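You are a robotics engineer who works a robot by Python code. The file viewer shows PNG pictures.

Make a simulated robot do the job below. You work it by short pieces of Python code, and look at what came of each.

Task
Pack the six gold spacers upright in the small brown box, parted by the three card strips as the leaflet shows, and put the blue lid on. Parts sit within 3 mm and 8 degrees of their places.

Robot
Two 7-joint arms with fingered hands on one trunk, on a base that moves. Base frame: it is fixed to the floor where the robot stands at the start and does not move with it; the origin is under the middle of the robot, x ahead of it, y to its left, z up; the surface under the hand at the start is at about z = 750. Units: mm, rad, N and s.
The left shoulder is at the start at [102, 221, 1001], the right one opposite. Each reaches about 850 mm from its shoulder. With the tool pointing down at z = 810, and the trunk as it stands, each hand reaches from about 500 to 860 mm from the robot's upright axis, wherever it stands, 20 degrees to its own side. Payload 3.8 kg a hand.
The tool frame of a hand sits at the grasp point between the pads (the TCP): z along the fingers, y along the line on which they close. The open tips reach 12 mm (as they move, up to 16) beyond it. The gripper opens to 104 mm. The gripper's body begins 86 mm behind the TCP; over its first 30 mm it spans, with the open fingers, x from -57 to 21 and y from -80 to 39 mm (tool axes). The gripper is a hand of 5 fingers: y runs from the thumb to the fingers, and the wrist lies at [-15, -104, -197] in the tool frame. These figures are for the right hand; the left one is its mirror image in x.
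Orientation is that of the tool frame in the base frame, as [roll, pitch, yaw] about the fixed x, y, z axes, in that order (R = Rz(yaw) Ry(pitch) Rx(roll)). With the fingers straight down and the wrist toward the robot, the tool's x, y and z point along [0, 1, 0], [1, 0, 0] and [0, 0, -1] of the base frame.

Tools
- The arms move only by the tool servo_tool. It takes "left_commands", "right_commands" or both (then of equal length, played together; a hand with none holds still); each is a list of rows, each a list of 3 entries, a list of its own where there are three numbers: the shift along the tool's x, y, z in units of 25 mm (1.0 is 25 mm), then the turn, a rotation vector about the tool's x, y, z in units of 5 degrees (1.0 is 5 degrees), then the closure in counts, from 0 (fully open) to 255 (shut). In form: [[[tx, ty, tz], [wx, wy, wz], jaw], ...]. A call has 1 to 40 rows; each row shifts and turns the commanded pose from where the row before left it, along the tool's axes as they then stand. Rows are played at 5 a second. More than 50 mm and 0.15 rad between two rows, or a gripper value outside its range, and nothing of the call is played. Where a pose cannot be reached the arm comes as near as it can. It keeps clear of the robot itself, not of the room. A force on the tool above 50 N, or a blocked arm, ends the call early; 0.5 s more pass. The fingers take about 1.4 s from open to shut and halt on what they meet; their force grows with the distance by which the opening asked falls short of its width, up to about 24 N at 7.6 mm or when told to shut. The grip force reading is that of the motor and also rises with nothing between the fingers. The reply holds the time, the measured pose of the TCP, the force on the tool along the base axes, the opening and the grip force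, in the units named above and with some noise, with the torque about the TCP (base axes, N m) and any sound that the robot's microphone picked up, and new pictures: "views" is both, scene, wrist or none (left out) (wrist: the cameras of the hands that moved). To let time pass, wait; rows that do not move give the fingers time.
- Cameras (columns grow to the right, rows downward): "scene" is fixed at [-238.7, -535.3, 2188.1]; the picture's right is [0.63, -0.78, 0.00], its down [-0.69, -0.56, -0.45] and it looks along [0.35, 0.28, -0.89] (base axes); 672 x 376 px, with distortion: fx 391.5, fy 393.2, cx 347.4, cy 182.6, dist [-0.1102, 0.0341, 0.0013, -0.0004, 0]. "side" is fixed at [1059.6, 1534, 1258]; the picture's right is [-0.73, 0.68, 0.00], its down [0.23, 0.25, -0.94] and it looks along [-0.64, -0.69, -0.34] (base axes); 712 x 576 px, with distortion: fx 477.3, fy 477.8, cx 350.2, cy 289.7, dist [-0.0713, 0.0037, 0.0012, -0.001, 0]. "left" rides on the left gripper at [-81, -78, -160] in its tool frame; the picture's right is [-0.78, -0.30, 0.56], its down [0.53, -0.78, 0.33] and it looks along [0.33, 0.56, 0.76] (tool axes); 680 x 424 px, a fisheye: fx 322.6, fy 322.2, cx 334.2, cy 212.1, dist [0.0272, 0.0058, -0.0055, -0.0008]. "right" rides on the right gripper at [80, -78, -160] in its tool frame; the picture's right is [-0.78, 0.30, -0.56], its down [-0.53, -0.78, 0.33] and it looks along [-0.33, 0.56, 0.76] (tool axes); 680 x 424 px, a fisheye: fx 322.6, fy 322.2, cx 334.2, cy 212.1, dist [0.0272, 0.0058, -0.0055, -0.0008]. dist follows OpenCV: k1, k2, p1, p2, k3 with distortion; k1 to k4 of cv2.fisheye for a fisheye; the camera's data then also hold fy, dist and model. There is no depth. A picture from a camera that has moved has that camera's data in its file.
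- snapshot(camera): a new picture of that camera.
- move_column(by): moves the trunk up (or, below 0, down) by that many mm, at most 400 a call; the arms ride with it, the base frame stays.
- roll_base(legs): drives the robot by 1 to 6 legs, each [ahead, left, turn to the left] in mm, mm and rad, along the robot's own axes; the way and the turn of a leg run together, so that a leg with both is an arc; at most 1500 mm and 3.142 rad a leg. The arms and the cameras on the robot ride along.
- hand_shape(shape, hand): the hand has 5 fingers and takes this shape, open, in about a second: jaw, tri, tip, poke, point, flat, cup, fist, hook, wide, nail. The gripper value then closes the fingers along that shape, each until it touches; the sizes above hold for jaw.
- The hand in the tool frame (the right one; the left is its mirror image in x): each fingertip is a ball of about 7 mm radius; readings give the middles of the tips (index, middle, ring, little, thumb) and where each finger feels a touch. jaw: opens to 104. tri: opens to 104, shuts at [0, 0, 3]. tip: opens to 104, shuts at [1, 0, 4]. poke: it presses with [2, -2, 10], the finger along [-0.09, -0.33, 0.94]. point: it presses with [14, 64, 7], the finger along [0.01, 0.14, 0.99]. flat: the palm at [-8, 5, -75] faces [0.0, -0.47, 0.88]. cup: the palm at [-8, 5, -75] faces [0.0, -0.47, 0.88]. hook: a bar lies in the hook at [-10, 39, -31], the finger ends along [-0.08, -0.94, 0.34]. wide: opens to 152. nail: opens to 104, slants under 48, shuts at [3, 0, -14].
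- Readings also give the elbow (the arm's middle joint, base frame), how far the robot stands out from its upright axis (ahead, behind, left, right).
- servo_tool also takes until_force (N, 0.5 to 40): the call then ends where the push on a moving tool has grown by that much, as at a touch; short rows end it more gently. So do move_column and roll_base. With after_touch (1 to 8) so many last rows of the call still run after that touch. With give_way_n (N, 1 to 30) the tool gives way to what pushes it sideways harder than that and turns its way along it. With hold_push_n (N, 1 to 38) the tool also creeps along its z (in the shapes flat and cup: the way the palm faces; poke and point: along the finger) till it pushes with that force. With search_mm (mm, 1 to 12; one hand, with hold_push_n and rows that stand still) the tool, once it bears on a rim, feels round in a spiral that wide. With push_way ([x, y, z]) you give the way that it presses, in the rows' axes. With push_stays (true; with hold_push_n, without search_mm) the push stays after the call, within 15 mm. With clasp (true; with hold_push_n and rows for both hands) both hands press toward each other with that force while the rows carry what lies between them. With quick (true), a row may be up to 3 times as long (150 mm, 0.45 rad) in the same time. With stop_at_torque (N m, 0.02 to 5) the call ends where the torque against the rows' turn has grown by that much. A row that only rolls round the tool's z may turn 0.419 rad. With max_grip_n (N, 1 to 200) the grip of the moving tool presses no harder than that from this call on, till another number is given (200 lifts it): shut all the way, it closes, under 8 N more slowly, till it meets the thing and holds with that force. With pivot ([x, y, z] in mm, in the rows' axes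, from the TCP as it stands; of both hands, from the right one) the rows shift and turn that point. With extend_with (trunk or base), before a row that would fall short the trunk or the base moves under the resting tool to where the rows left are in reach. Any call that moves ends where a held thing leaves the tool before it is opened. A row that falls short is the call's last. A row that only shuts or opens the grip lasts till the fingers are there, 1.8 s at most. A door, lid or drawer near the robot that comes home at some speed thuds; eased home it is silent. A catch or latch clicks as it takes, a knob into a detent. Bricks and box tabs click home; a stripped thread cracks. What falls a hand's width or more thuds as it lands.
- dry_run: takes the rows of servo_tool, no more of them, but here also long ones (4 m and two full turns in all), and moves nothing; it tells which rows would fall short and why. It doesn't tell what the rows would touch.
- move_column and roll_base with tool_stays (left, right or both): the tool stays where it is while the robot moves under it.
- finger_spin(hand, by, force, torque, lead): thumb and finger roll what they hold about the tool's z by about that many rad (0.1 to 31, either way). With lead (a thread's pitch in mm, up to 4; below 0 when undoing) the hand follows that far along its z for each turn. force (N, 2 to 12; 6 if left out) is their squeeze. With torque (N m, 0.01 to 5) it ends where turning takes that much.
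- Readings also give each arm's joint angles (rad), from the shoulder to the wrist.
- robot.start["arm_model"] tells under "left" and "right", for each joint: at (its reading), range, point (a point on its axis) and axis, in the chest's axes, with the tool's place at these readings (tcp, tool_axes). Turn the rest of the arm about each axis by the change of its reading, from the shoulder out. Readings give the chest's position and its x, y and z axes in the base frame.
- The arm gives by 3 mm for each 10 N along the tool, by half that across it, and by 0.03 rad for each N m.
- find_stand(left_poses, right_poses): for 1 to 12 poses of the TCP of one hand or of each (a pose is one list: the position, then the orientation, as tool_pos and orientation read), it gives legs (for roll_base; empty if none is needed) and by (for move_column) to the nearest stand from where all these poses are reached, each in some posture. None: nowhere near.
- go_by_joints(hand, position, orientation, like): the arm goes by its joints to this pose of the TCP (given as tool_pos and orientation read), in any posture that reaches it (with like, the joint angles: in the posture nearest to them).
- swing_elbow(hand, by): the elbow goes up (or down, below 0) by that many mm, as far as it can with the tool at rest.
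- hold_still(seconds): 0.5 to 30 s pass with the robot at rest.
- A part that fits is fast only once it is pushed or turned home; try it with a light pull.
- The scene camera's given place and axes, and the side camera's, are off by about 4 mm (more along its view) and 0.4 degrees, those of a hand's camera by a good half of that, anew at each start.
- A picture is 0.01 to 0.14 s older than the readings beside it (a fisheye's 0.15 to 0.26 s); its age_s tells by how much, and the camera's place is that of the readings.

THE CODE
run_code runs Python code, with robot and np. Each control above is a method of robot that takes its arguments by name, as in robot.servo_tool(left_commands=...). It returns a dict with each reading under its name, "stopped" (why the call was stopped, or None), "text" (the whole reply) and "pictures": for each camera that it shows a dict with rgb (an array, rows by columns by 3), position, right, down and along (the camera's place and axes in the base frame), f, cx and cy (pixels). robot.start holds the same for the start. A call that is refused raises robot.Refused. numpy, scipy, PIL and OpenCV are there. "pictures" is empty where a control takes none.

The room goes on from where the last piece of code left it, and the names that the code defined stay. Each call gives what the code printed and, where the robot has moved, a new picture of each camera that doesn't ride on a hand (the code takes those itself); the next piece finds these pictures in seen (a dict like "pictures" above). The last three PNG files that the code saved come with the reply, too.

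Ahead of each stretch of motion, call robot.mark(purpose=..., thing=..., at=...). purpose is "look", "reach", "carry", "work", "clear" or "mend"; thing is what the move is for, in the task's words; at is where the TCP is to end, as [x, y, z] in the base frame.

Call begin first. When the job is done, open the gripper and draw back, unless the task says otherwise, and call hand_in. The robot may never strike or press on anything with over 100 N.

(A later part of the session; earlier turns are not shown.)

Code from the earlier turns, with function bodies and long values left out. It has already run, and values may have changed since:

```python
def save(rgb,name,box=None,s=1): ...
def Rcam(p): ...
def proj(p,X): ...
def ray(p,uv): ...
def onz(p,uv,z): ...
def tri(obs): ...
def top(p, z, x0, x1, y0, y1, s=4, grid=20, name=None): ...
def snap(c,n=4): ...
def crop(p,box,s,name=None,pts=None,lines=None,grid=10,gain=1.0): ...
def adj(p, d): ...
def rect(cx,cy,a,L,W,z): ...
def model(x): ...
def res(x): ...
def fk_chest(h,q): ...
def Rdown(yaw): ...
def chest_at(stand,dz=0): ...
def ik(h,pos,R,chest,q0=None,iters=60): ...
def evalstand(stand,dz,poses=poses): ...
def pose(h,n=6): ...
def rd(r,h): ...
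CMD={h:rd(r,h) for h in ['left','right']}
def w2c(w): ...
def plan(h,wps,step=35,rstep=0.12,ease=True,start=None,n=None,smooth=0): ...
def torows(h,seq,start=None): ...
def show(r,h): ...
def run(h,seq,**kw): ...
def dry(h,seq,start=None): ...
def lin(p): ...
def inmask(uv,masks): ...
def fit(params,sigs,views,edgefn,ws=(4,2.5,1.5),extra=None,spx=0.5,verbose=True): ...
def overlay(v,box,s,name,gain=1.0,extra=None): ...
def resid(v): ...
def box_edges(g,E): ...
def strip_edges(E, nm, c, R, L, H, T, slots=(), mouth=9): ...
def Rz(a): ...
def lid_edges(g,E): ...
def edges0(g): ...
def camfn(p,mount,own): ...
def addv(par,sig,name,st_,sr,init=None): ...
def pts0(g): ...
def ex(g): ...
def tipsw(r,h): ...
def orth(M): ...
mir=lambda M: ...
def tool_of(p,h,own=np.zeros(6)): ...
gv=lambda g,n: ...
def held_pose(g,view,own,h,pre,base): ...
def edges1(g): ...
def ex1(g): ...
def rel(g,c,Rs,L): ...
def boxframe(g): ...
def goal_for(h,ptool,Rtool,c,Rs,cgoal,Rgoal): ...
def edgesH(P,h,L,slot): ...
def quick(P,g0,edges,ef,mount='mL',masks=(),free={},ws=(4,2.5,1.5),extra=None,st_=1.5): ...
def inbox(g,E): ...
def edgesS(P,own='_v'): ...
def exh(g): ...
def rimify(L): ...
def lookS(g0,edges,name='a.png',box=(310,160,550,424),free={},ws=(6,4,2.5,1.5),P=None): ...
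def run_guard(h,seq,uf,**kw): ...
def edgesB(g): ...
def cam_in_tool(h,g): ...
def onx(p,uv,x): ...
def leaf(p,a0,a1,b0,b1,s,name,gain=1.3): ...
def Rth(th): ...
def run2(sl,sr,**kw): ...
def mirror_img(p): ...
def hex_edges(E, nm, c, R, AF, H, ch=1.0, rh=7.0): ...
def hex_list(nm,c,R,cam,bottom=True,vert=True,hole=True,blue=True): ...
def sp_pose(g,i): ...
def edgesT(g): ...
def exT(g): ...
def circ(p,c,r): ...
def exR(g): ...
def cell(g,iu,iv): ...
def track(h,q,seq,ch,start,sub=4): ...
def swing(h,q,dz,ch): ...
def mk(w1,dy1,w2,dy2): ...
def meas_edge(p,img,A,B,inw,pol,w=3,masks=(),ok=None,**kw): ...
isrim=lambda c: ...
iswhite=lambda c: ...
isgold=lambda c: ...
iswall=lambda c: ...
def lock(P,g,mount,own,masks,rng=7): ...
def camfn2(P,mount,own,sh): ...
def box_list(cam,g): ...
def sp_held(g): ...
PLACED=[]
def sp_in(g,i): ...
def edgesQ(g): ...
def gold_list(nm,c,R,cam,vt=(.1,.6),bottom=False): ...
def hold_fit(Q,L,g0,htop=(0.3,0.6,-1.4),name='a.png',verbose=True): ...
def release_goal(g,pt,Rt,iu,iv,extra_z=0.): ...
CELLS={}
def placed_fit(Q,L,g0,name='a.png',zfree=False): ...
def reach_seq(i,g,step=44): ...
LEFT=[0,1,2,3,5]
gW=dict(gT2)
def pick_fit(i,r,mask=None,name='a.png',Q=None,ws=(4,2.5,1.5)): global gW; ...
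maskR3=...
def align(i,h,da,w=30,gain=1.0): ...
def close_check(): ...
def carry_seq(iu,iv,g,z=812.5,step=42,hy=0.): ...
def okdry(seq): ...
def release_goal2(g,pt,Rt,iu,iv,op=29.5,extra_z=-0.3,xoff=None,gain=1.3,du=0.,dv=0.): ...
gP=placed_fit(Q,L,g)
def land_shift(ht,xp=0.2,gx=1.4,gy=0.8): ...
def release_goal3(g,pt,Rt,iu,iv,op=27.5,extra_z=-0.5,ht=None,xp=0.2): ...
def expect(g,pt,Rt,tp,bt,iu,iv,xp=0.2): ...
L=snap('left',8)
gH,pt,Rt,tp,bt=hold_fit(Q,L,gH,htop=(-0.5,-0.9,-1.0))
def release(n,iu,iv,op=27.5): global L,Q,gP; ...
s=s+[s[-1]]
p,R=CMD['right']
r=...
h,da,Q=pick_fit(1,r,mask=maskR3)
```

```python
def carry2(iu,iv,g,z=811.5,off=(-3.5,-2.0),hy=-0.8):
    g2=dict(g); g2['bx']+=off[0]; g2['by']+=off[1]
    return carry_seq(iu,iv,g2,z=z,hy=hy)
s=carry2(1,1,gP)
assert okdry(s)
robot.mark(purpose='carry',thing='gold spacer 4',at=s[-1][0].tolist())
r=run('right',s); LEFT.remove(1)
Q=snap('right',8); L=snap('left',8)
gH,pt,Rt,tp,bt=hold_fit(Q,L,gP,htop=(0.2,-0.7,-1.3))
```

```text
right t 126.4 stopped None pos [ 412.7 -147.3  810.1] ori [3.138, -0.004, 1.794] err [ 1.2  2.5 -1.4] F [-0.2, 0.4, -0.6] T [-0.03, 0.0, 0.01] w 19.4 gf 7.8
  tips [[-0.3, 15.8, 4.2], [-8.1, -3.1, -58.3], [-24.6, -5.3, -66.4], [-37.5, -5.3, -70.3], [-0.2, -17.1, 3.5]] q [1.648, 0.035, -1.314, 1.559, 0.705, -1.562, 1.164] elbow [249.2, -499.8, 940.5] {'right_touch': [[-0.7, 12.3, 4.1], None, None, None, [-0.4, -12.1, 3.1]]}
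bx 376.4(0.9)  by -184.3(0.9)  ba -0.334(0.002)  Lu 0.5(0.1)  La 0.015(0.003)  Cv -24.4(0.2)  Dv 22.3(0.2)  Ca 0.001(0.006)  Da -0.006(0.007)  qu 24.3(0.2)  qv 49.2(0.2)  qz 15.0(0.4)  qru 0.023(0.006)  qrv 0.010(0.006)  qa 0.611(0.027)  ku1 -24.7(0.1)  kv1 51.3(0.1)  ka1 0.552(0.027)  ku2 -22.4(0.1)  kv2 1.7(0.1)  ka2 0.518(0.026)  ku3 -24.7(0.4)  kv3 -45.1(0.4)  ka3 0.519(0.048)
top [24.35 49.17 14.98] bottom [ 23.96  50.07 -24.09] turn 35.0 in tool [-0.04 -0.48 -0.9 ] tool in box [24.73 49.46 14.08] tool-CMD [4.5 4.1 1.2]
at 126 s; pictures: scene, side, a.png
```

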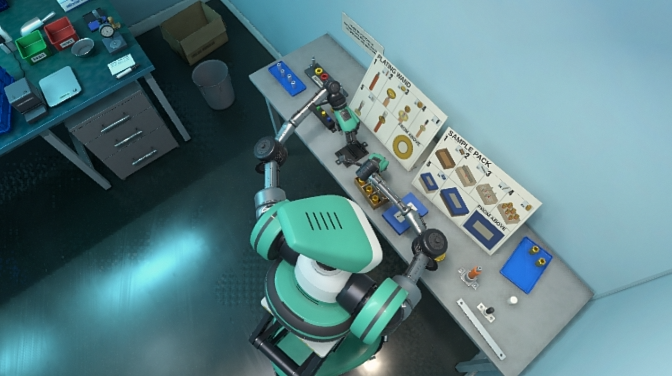

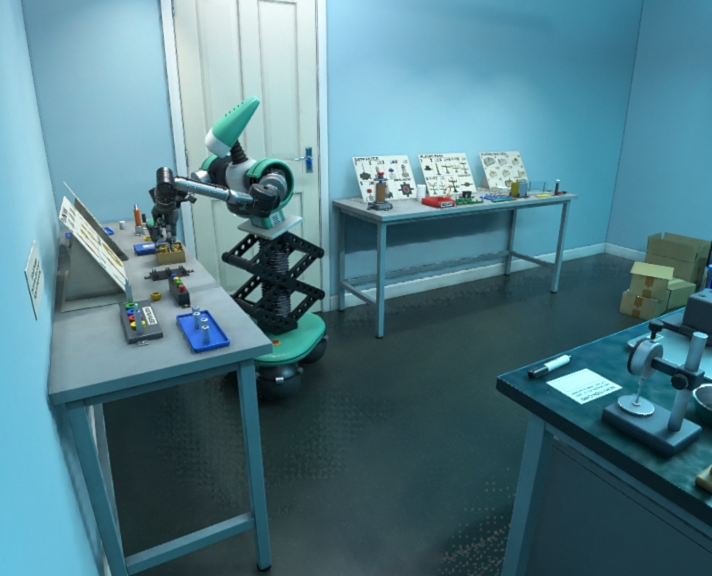

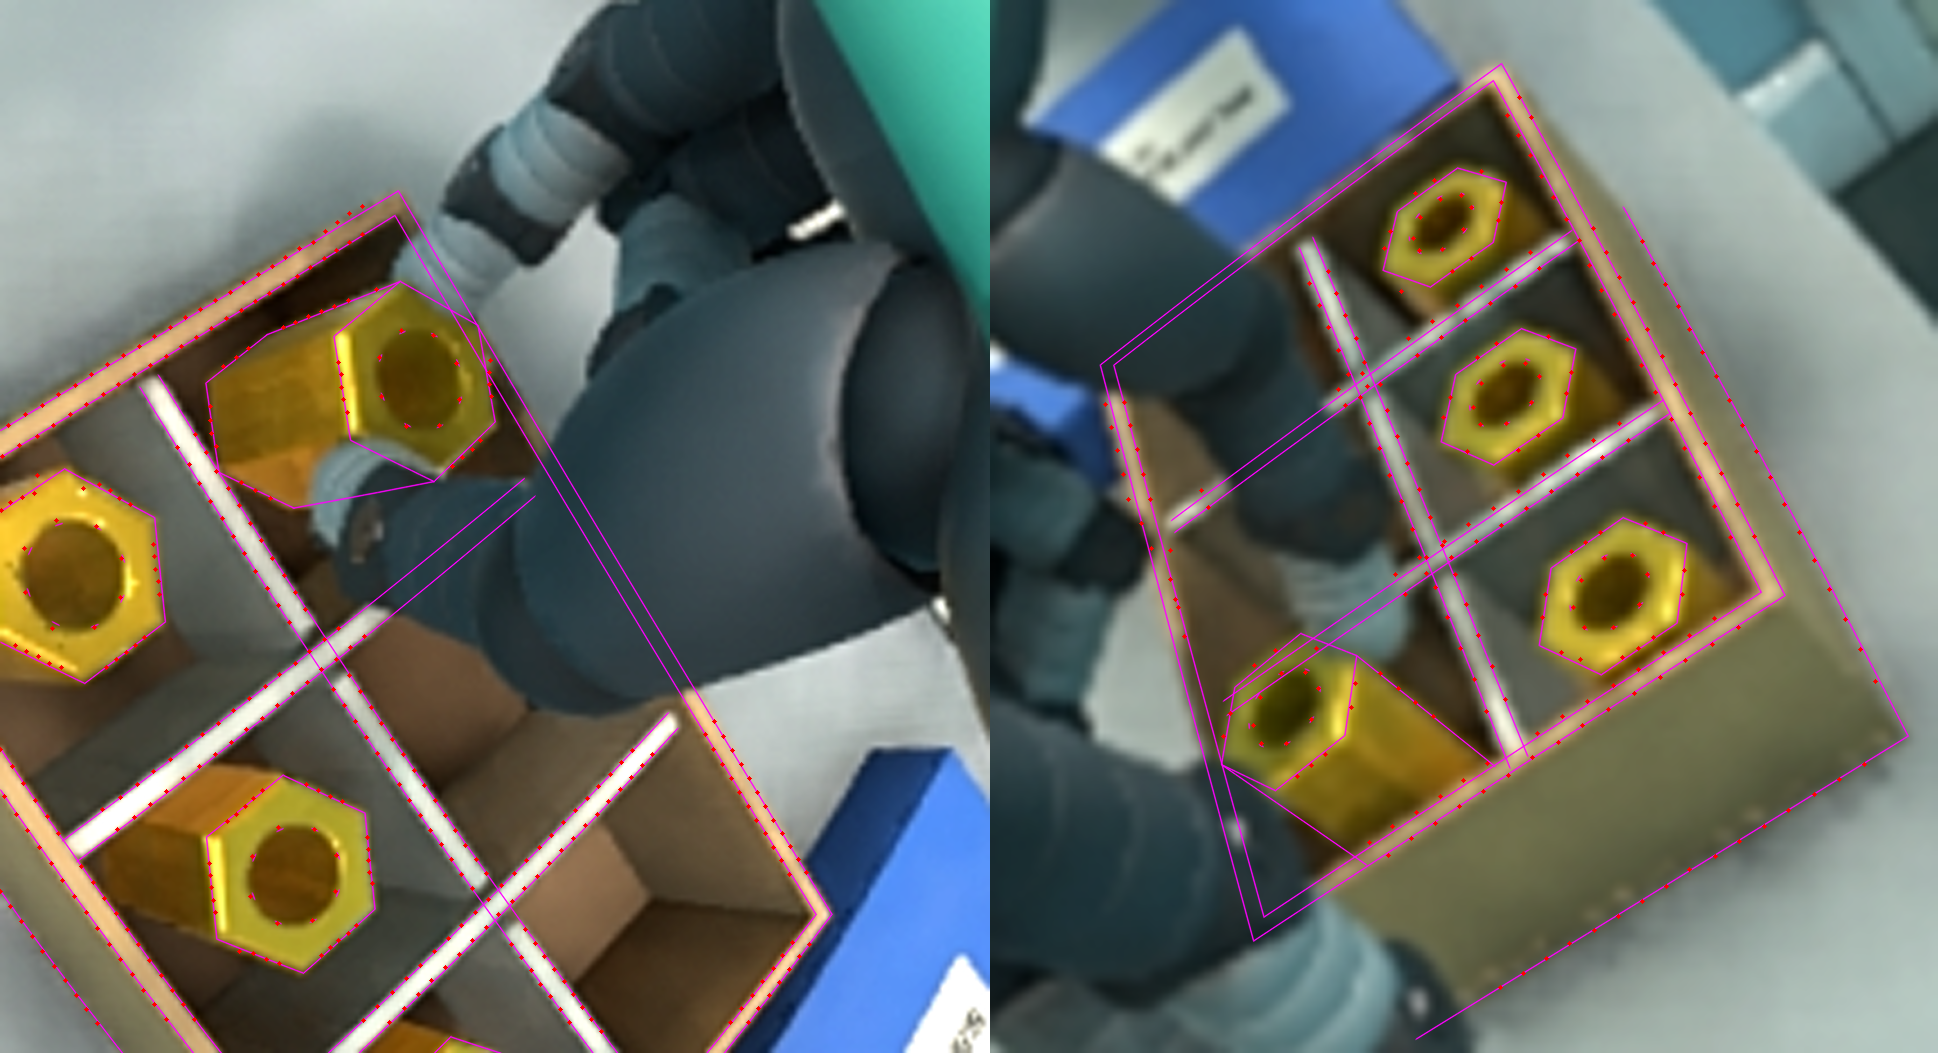

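```python
def land_shift(ht,xp=0.2,gx=2.6,gy=0.8):
    return -gx*(ht[0]-xp), gy*(0.1-ht[1])
pg,Rg=release_goal3(gH,pt,Rt,1,1,ht=(-0.05,-0.5,-1),xp=0.65)
robot.mark(purpose='carry',thing='gold spacer 4',at=pg.tolist())
r=run('right',[(pg,Rg,255)]*3)
Q=snap('right',8); L=snap('left',8)
gH,pt,Rt,tp,bt=hold_fit(Q,L,gH,htop=(0,-0.5,-1.0)); e=expect(gH,pt,Rt,tp,bt,1,1,xp=0.65)
HQ={4:Q}
```

```text
goal: top [24.1 45.  11.9] fall 14.0 shift [-0.3 -4.2 -3. ] rot [ 0.004 -0.025  0.053]
right t 127.1 stopped None pos [ 411.5 -152.2  808.8] ori [-3.135, 0.02, 1.739] err [1.6 1.5 0.3] F [-0.2, -1.0, -0.3] T [0.01, 0.03, -0.01] w 19.4 gf 8.2
  tips [[-0.3, 15.8, 4.2], [-8.1, -3.1, -58.3], [-24.6, -5.3, -66.4], [-37.5, -5.3, -70.3], [-0.2, -17.1, 3.5]] q [1.651, 0.019, -1.321, 1.548, 0.695, -1.613, 1.203] elbow [247.1, -495.2, 937.8] {'left_mean force': [0.0, -0.1, -0.1], 'right_mean force': [0.15, -0.27, -1.39], 'right_touch': [[0.4, 12.3, 4.3], None, None, None, [0.6, -11.8, 2.7]]}
bx 376.3(0.9)  by -184.1(0.9)  ba -0.335(0.002)  Lu 0.4(0.1)  La 0.015(0.003)  Cv -24.4(0.2)  Dv 22.2(0.2)  Ca -0.000(0.007)  Da -0.008(0.007)  qu 24.1(0.2)  qv 45.3(0.2)  qz 12.3(0.4)  qru 0.001(0.006)  qrv -0.001(0.007)  qa 0.526(0.026)  ku1 -24.7(0.1)  kv1 51.4(0.1)  ka1 0.529(0.024)  ku2 -22.5(0.1)  kv2 1.7(0.1)  ka2 0.519(0.025)  ku3 -24.8(0.3)  kv3 -45.2(0.3)  ka3 0.490(0.045)
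top [24.05 45.27 12.29] bottom [ 24.08  45.3  -26.79] turn 30.2 in tool [ 0.07 -0.54 -1.12] tool in box [24.57 45.44 11.18] tool-CMD [4.6 4.4 1.4]
expected landing off [ 0.2 -0.2]
at 127 s; pictures: scene, side, a.png
```

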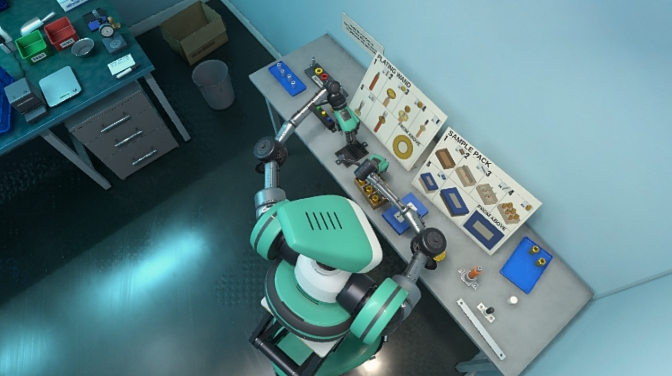

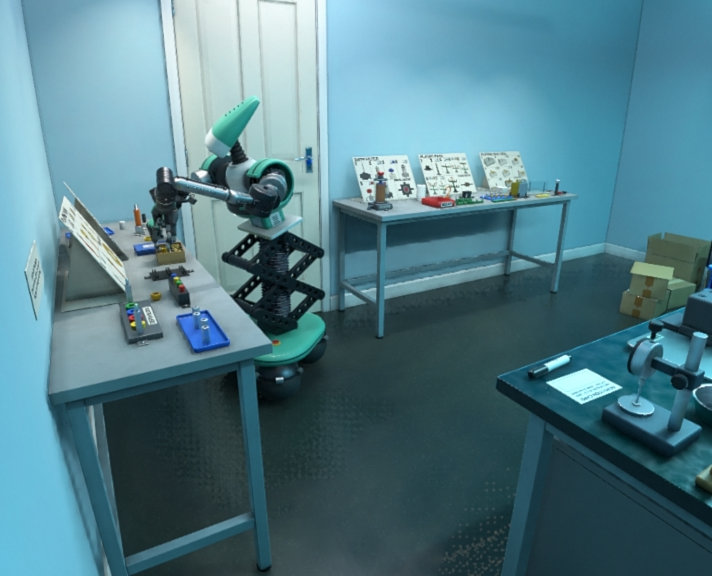

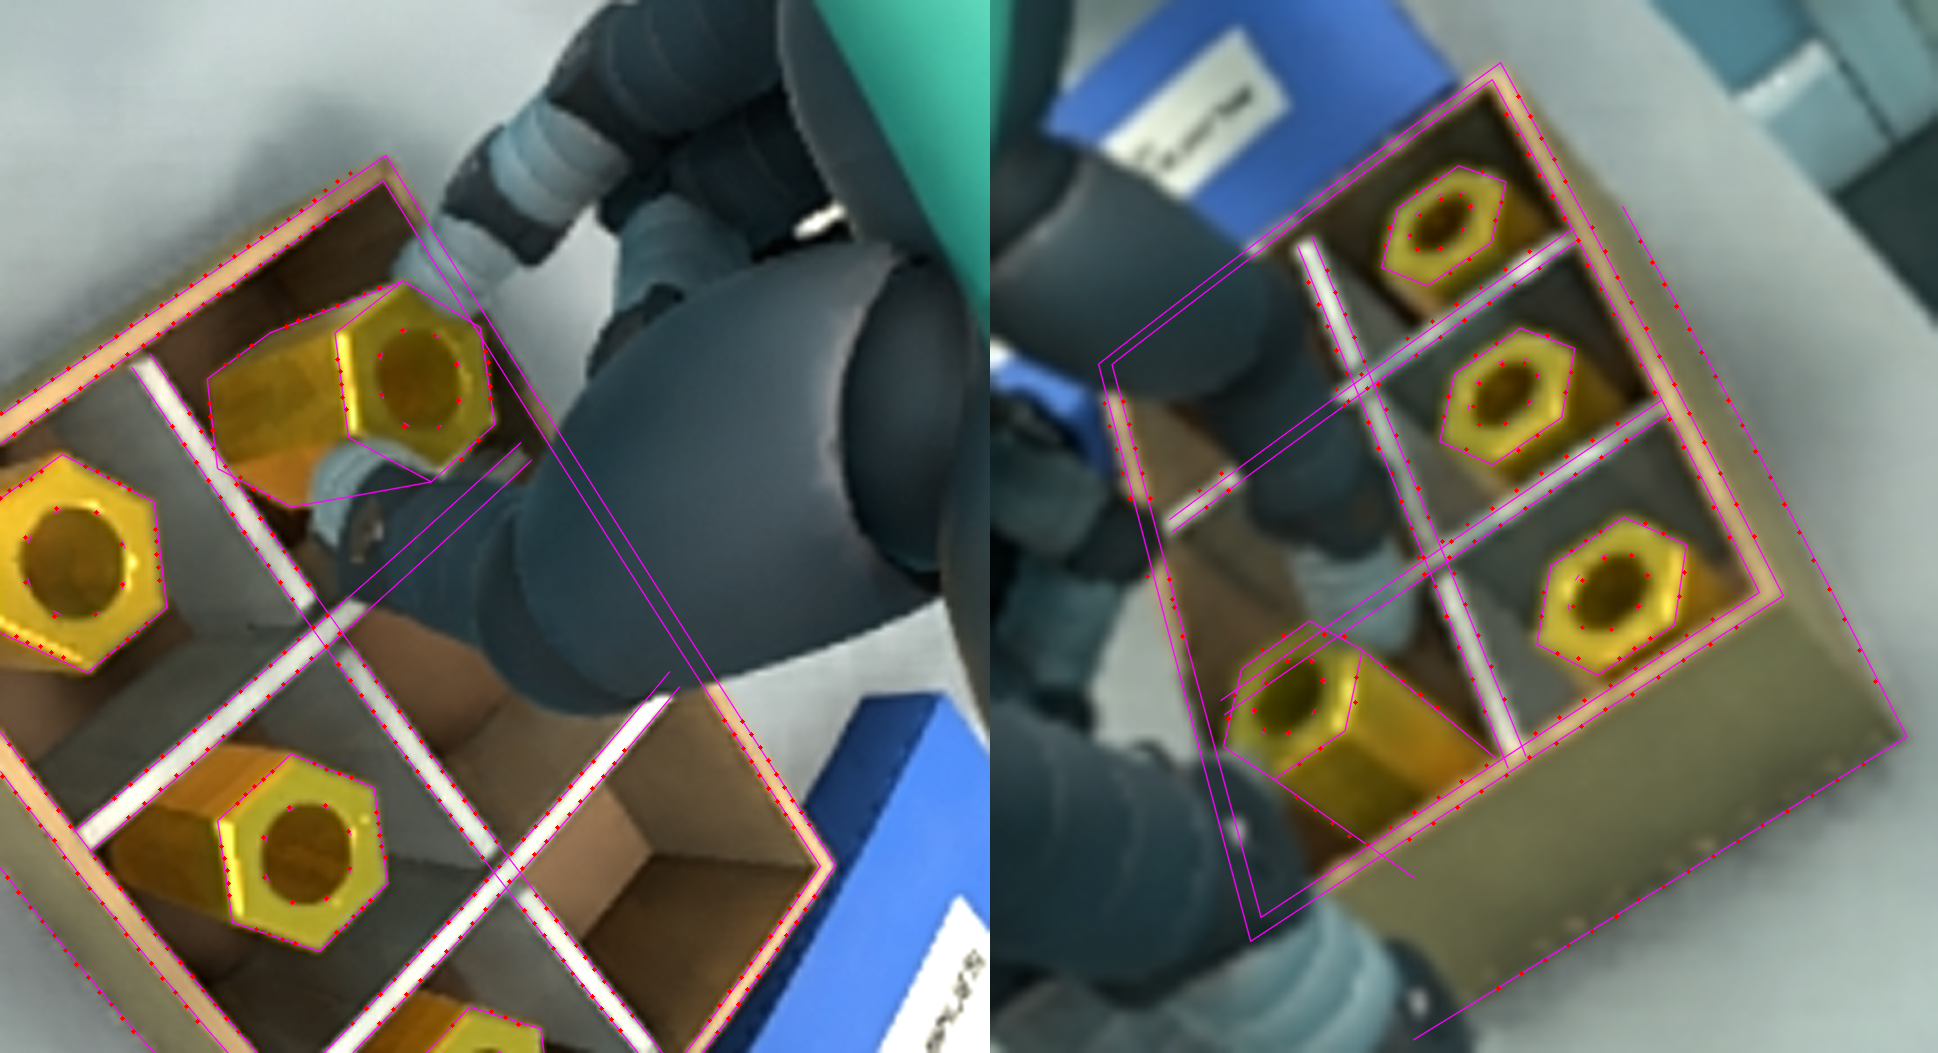

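```python
release(4,1,1)
```

```text
right t 129.4 stopped None pos [ 410.4 -151.   839.6] ori [-3.135, 0.02, 1.739] err [0.5 2.7 1.1] F [-0.6, 0.6, -1.3] T [0.0, 0.0, -0.03] w 34.6 gf 0.1
  tips [[0.3, 25.2, 3.9], [-8.9, -3.9, -46.7], [-25.0, -7.9, -54.9], [-35.3, -7.6, -60.6], [-0.3, -25.7, 2.5]] q [1.689, 0.009, -1.274, 1.546, 0.726, -1.658, 1.178] elbow [251.3, -493.7, 949.3] {}
[]
bx 376.0(0.9)  by -183.7(0.9)  ba -0.336(0.002)  Lu 0.4(0.1)  La 0.017(0.003)  Cv -24.3(0.2)  Dv 22.3(0.2)  Ca 0.000(0.006)  Da -0.008(0.006)  ku1 -24.8(0.1)  kv1 51.3(0.1)  ka1 0.525(0.034)  ku2 -22.5(0.1)  kv2 1.8(0.1)  ka2 0.509(0.033)  ku3 -24.6(0.2)  kv3 -45.2(0.2)  ka3 0.5(0.1)  ku4 23.0(0.1)  kv4 44.7(0.1)  ka4 0.531(0.037)
1 (-1, 1) off -1.2 4.3 turn 0.1
2 (-1, 0) off 1.1 1.8 turn -0.8
3 (-1, -1) off -1.0 1.8 turn 0.8
4 (1, 1) off -0.6 -2.3 turn 0.4
at 129 s; pictures: scene, side, a.png
```

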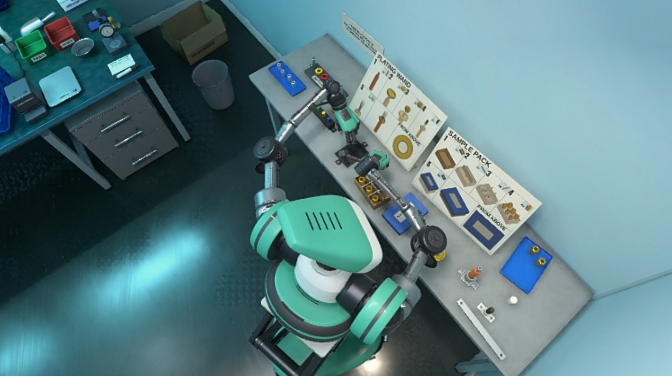

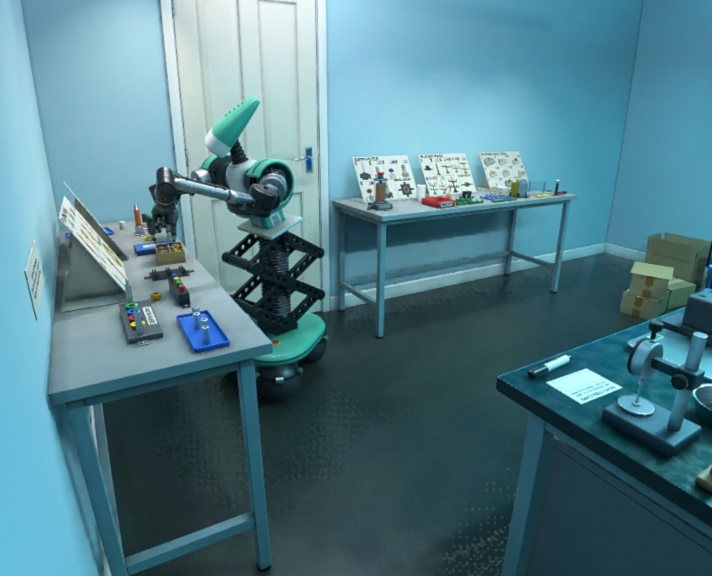

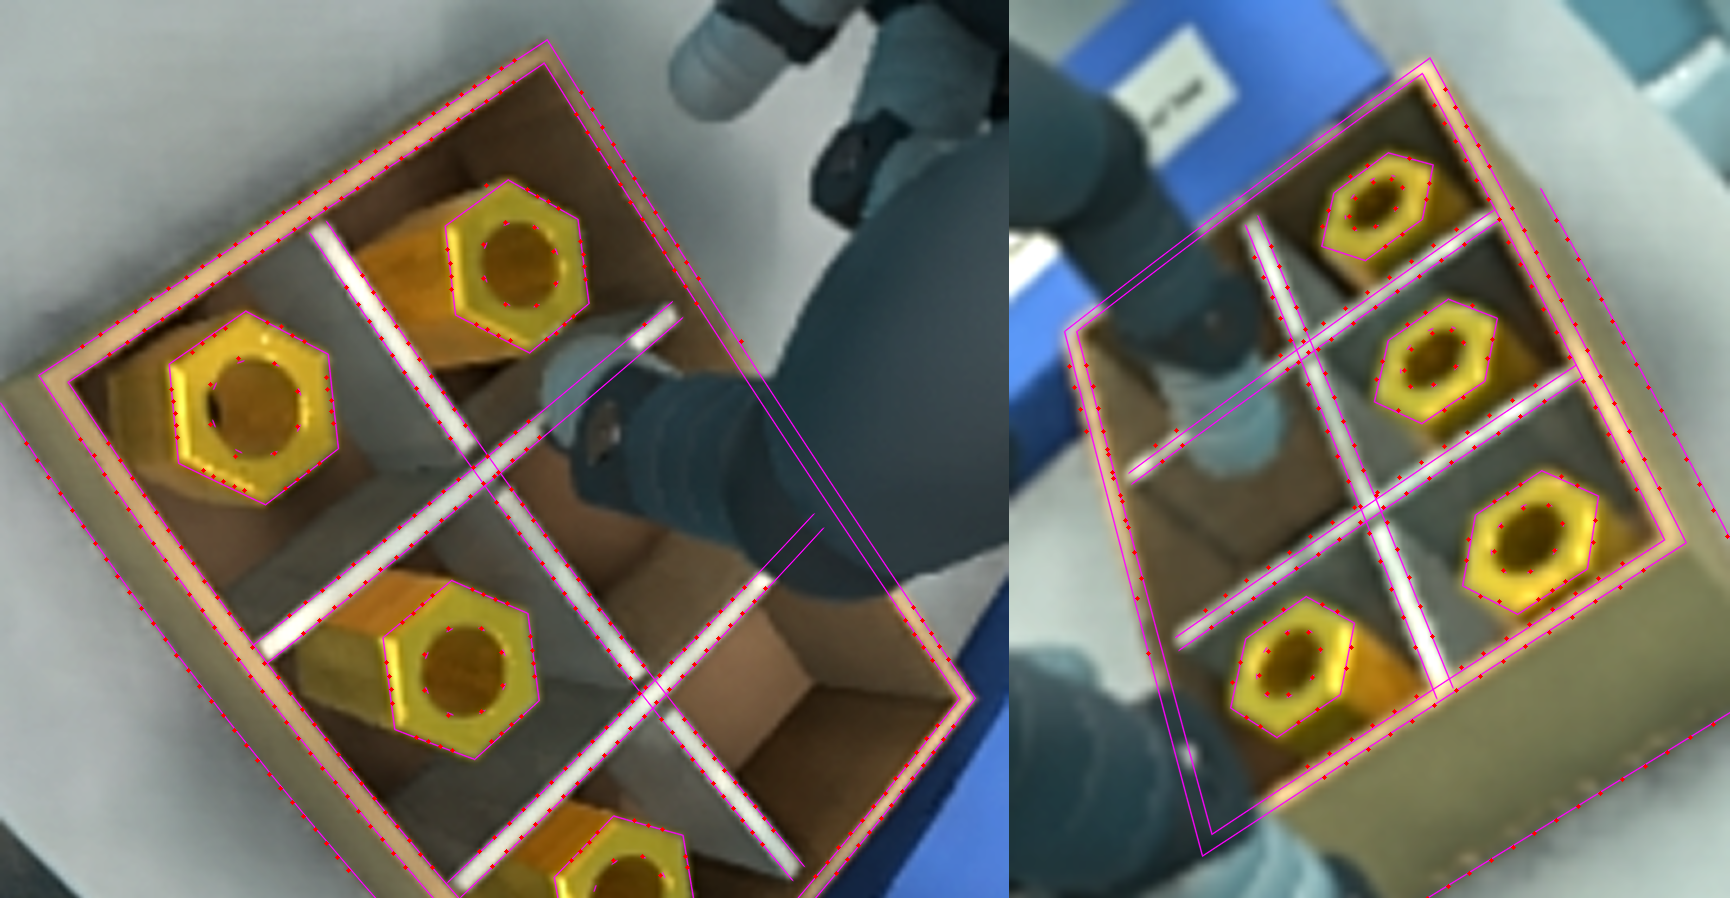

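```python
HG=np.array([0.55,0.0,-1.2]); OFFT=np.array([0.5,-2.2,0.8])
s=reach_seq(2,gW); s=s+[s[-1]]
assert okdry(s)
robot.mark(purpose='reach',thing='gold spacer 5',at=s[-1][0].tolist())
r=run('right',s)
h,da,Q=pick_fit(2,r)
```

```text
right t 134.5 stopped None pos [ 516.5 -866.7  796.4] ori [3.139, 0.0, 1.799] err [-0.5  2.1  1.1] F [-0.5, -0.2, 0.6] T [0.04, 0.01, 0.02] w 35.6 gf 0.1
  tips [[0.3, 25.2, 3.9], [-8.9, -3.9, -46.7], [-25.0, -7.9, -54.9], [-35.3, -7.6, -60.6], [-0.3, -25.7, 2.5]] q [1.52, 1.045, -0.841, 0.766, 1.534, -1.175, -0.66] elbow [124.7, -759.8, 960.6] {'left_mean force': [0.39, -0.16, -0.14], 'right_mean force': [-0.49, -0.15, -0.32]}
spacer in tool [-0.02  0.51 -1.39] turn 7.4 tool-CMD [-0.6  2.2 -0.7] seen [0, 2]
at 135 s; pictures: scene, side, a.png
```

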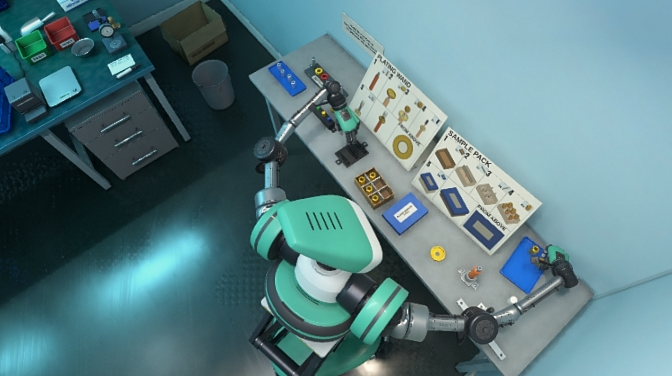

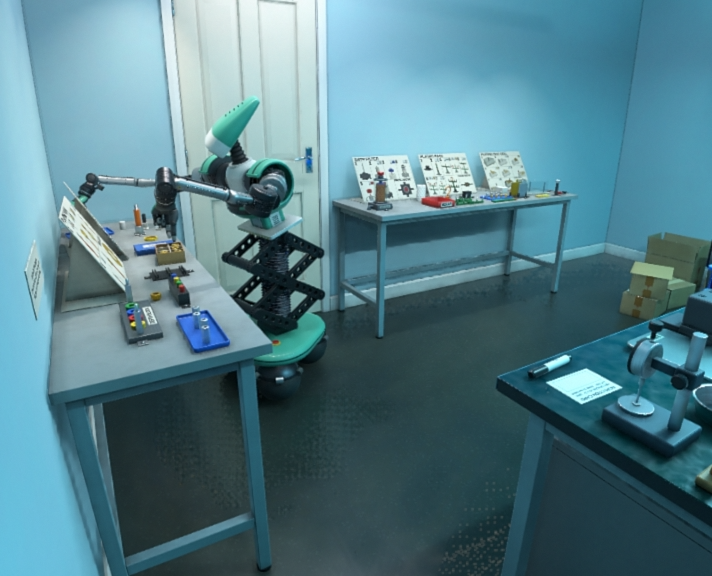

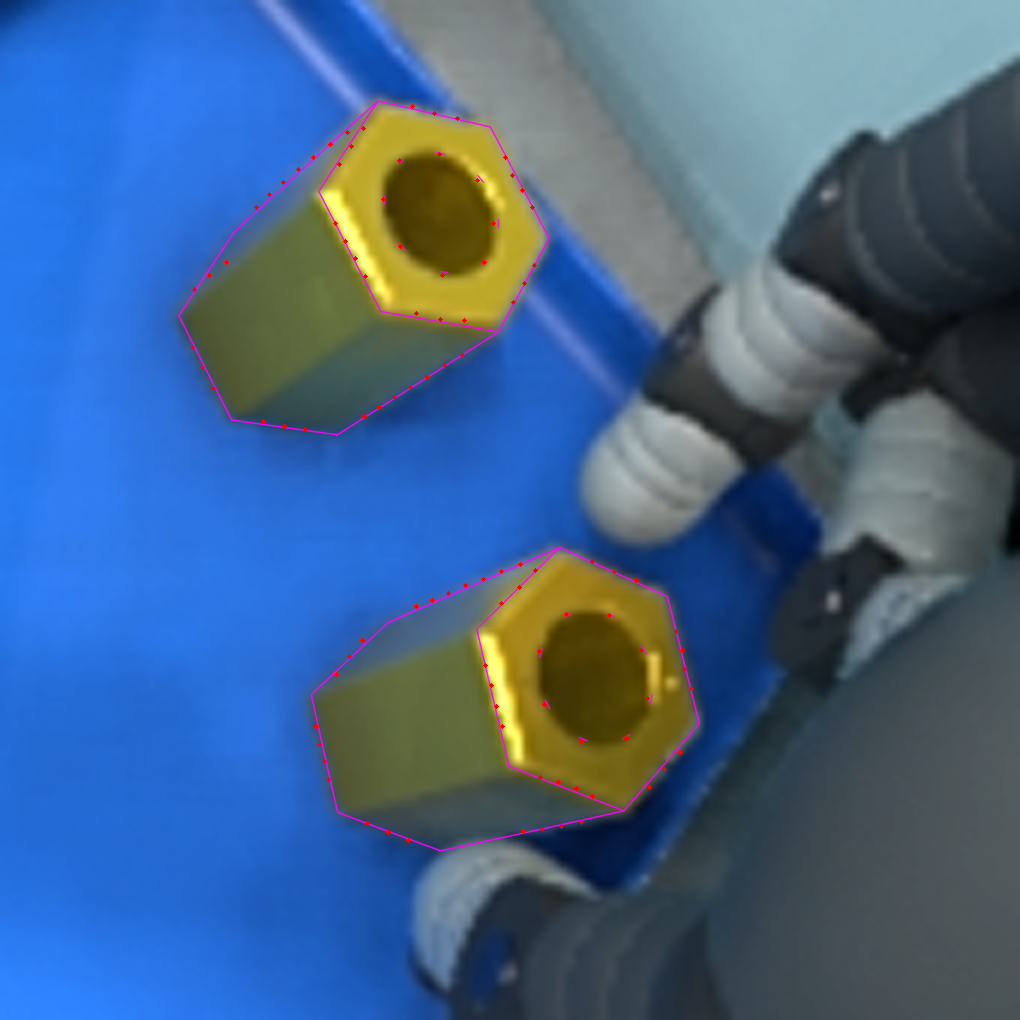

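```python
r,h,da,Q=align(2,h,da,w=32)
if abs(h[0]-0.55)<0.5 and h[2]<-0.3 and abs(h[1])<1.5 and abs(da)<0.06:
    p,R=CMD['right']; r=run('right',[(p,R,255)]*3,max_grip_n=8)
    h,da,Q=pick_fit(2,r,mask=maskR3)
```

```text
right t 135.5 stopped None pos [ 518.2 -867.5  794.3] ori [-3.141, 0.0, 1.929] err [ 0.6  1.7 -1.2] F [-0.6, -0.8, -0.4] T [-0.05, -0.02, 0.01] w 32.8 gf 0.0
  tips [[0.2, 22.6, 4.4], [-8.9, -3.9, -46.7], [-25.0, -7.9, -54.9], [-35.3, -8.1, -61.9], [-0.3, -23.8, 4.0]] q [1.6, 0.96, -0.827, 0.581, 1.548, -1.258, -0.885] elbow [145.3, -745.7, 969.4] {'left_mean force': [-0.04, -0.23, 0.38], 'right_mean force': [-0.01, 0.25, 0.02]}
spacer in tool [ 0.59 -1.42 -1.88] turn 1.4 tool-CMD [ 0.9  2.6 -1.4] seen [0, 2]
right t 137.0 stopped None pos [ 518.2 -867.6  794.4] ori [-3.141, 0.0, 1.929] err [ 0.6  1.6 -1.1] F [-0.2, -0.2, 0.9] T [-0.03, 0.02, -0.01] w 20.4 gf 7.8
  tips [[0.9, 17.3, 3.6], [-9.1, -3.8, -52.8], [-25.0, -7.6, -60.0], [-36.0, -7.0, -65.7], [0.3, -17.3, 3.2]] q [1.6, 0.96, -0.827, 0.581, 1.548, -1.258, -0.885] elbow [145.3, -745.7, 969.4] {'left_mean force': [-0.03, -0.02, 0.03], 'right_mean force': [-0.02, -0.28, 0.01], 'right_touch': [[0.6, 11.7, 3.7], None, None, None, [-0.1, -11.8, 3.2]]}
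spacer in tool [ 1.15 -0.46 -1.12] turn 2.8 tool-CMD [ 0.3  1.7 -0.6] seen [0, 2]
at 137 s; pictures: scene, side, a.png
```

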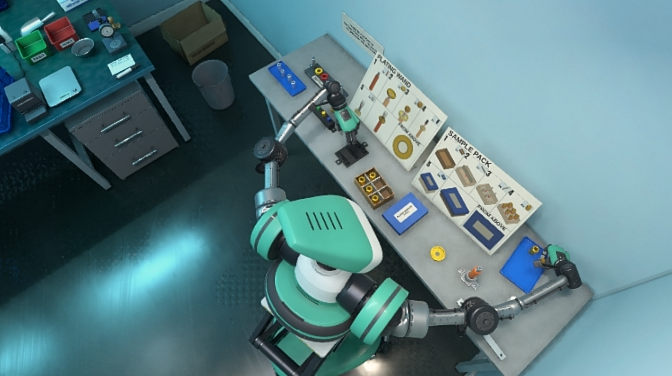

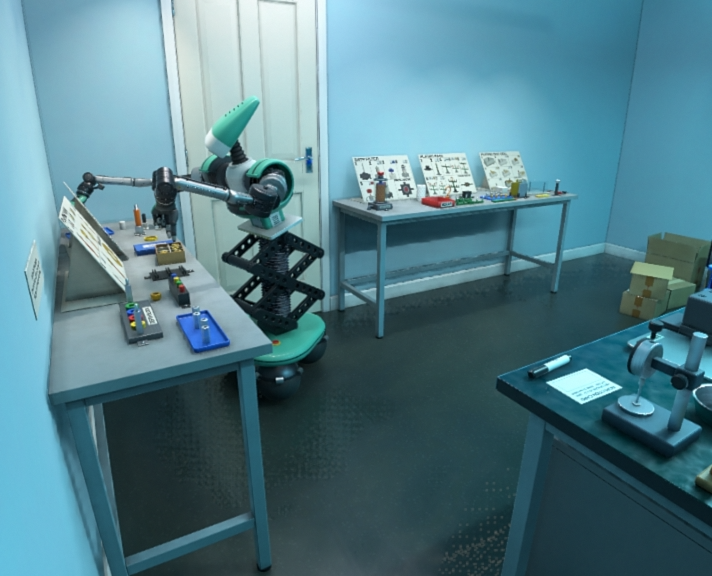

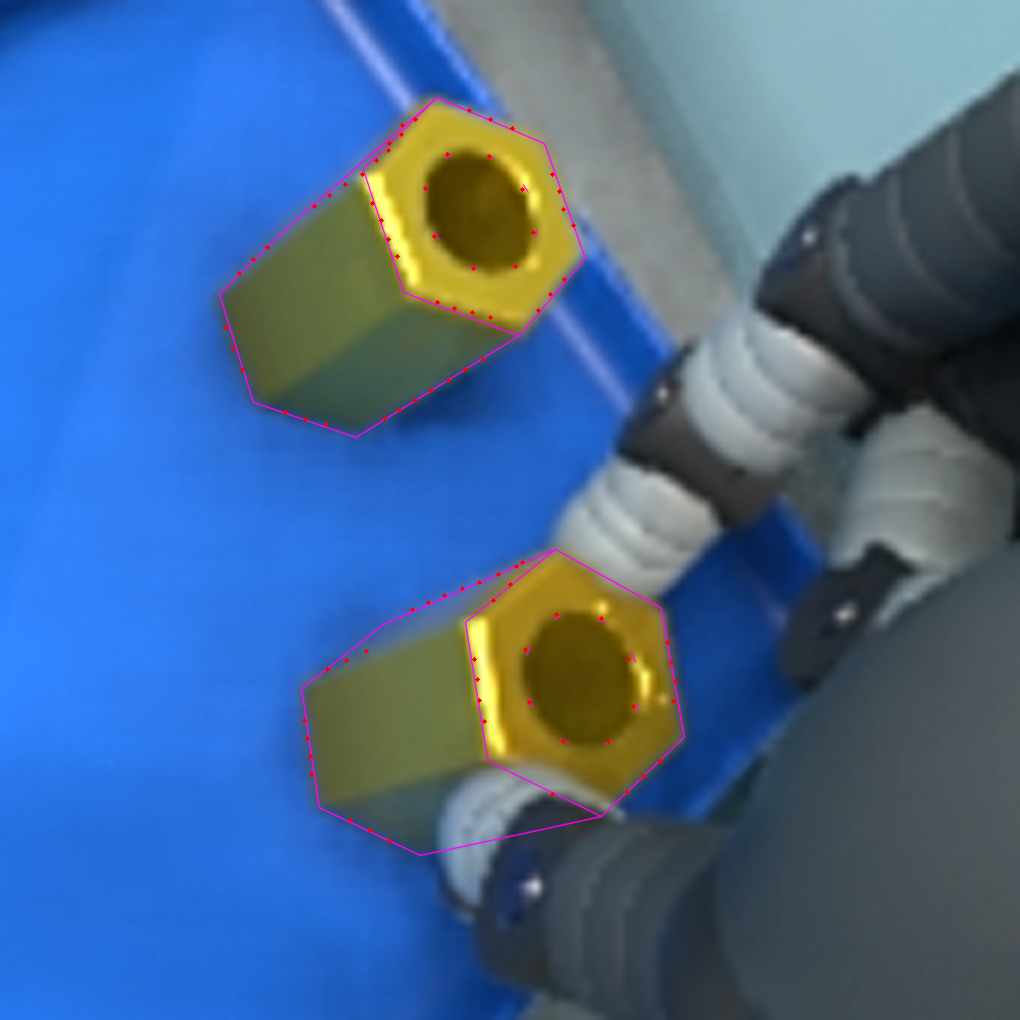

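```python
s=carry2(1,0,gP,z=811,off=(-4.3,-2.0),hy=-0.5)
assert okdry(s)
robot.mark(purpose='carry',thing='gold spacer 5',at=s[-1][0].tolist())
r=run('right',s); LEFT.remove(2)
Q=snap('right',8); L=snap('left',8)
gH,pt,Rt,tp,bt=hold_fit(Q,L,gP,htop=(0.9,-0.5,-1.2))
```

```text
right t 142.7 stopped None pos [ 393.5 -192.5  813.5] ori [-3.141, -0.003, 1.795] err [-0.8  1.3  2.5] F [0.3, 0.0, -1.8] T [-0.01, -0.02, -0.02] w 20.2 gf 8.6
  tips [[-0.3, 17.1, 4.6], [-8.2, -2.3, -59.0], [-24.5, -4.2, -65.2], [-36.9, -5.4, -71.7], [0.3, -17.3, 3.2]] q [1.606, 0.188, -1.276, 1.775, 0.712, -1.627, 1.176] elbow [245.8, -546.7, 927.4] {'right_touch': [[-0.1, 13.1, 4.1], None, None, None, [-0.6, -10.7, 3.2]]}
bx 376.0(0.9)  by -183.9(0.9)  ba -0.336(0.002)  Lu 0.4(0.1)  La 0.017(0.003)  Cv -24.2(0.2)  Dv 22.5(0.1)  Ca 0.001(0.008)  Da -0.006(0.005)  qu 21.4(0.2)  qv 1.1(0.2)  qz 18.9(0.3)  qru -0.002(0.007)  qrv 0.021(0.008)  qa 0.592(0.028)  ku1 -24.7(0.1)  kv1 51.5(0.1)  ka1 0.521(0.027)  ku2 -22.5(0.1)  kv2 1.7(0.1)  ka2 0.526(0.028)  ku3 -24.7(0.1)  kv3 -45.3(0.1)  ka3 0.542(0.026)  ku4 23.0(0.1)  kv4 44.8(0.1)  ka4 0.527(0.029)
top [21.45  1.1  18.89] bottom [ 20.63   1.01 -20.18] turn 33.9 in tool [ 0.82 -0.21 -1.44] tool in box [22.06  0.52 17.45] tool-CMD [2.7 3.1 5.1]
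at 143 s; pictures: scene, side, a.png
```

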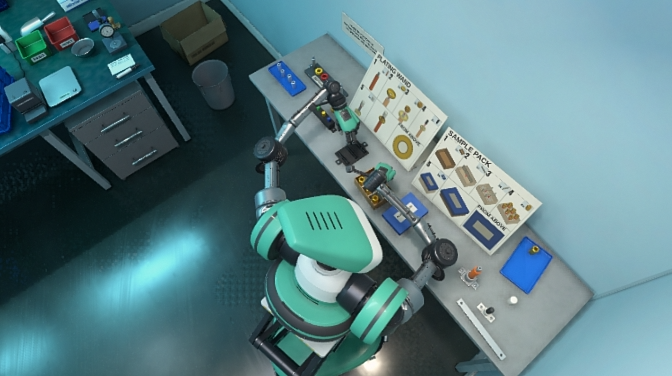

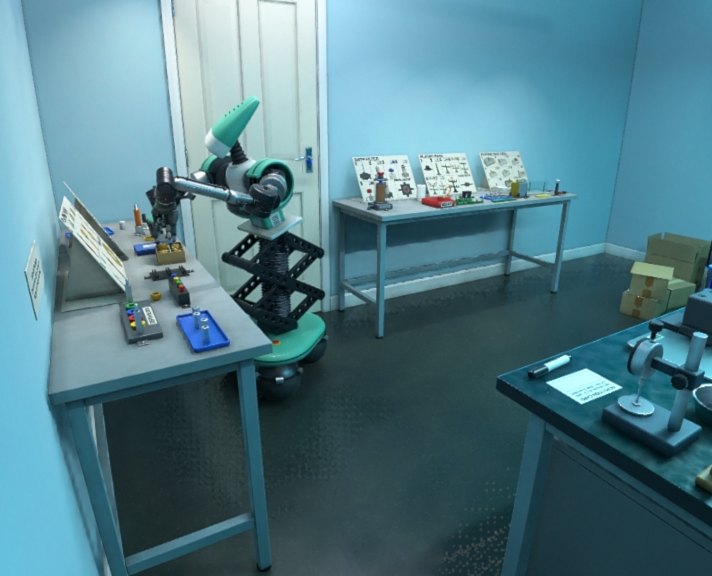

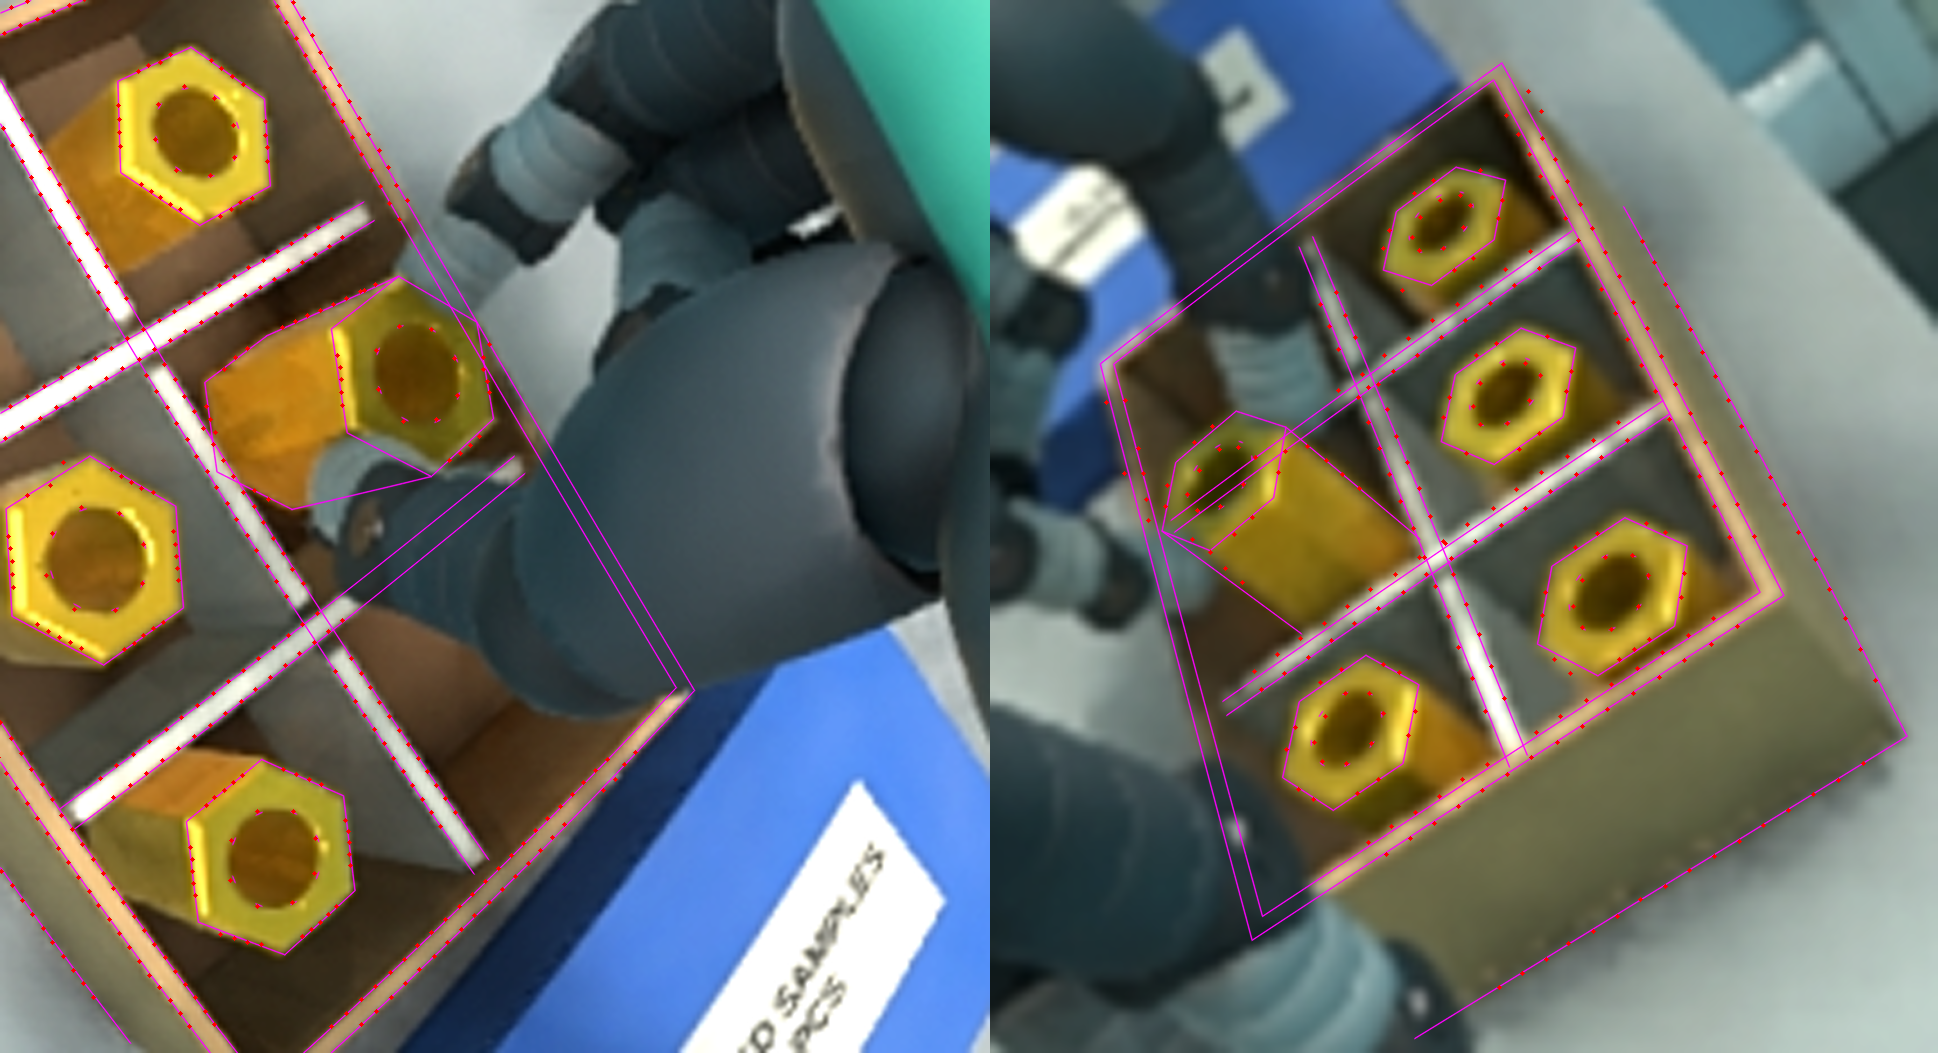

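```python
def land_shift(ht,xp=0.2,gx=3.3,gy=1.2):
    return -gx*(ht[0]-xp), gy*(-0.7-ht[1])
pg,Rg=release_goal3(gH,pt,Rt,1,0,ht=(0.82,-0.25,-1.3),xp=0.3,extra_z=-0.8)
robot.mark(purpose='carry',thing='gold spacer 5',at=pg.tolist())
r=run('right',[(pg,Rg,255)]*3)
Q=snap('right',8); L=snap('left',8)
gH,pt,Rt,tp,bt=hold_fit(Q,L,gH,htop=(0.8,-0.3,-1.3)); e=expect(gH,pt,Rt,tp,bt,1,0,xp=0.3)
HQ[5]=Q
```

```text
goal: top [23.   1.5 11.3] fall 13.4 shift [ 1.6  0.4 -7.5] rot [-0.019 -0.01   0.034]
right t 143.4 stopped None pos [ 395.6 -194.1  807. ] ori [3.127, 0.008, 1.76] err [-0.3 -0.2  3.5] F [0.6, 0.4, -1.2] T [-0.02, -0.01, -0.01] w 20.2 gf 7.7
  tips [[-0.3, 17.1, 4.6], [-8.2, -2.3, -59.0], [-24.5, -4.2, -65.2], [-36.9, -5.4, -71.7], [0.3, -17.3, 3.2]] q [1.599, 0.178, -1.299, 1.768, 0.674, -1.637, 1.211] elbow [246.5, -543.1, 922.9] {'left_mean force': [0.05, -0.36, -0.03], 'right_mean force': [0.26, 0.09, -1.64], 'right_touch': [[0.6, 12.1, 4.0], None, None, None, [0.8, -10.8, 3.2]]}
bx 376.0(0.9)  by -184.2(0.9)  ba -0.337(0.002)  Lu 0.4(0.1)  La 0.016(0.003)  Cv -24.2(0.2)  Dv 22.5(0.1)  Ca 0.002(0.008)  Da -0.006(0.004)  qu 22.7(0.3)  qv 1.4(0.2)  qz 9.0(0.4)  qru 0.003(0.007)  qrv -0.008(0.014)  qa 0.539(0.027)  ku1 -24.6(0.1)  kv1 51.6(0.1)  ka1 0.515(0.025)  ku2 -22.3(0.1)  kv2 1.7(0.1)  ka2 0.519(0.027)  ku3 -24.8(0.1)  kv3 -45.3(0.1)  ka3 0.558(0.026)  ku4 23.1(0.1)  kv4 44.9(0.1)  ka4 0.516(0.028)
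top [22.7   1.41  8.99] bottom [ 23.03   1.51 -30.09] turn 30.9 in tool [ 0.7  -0.2  -1.41] tool in box [23.24  0.9   7.59] tool-CMD [2.3 2.8 2.8]
expected landing off [-0.6  0. ]
at 143 s; pictures: scene, side, a.png
```

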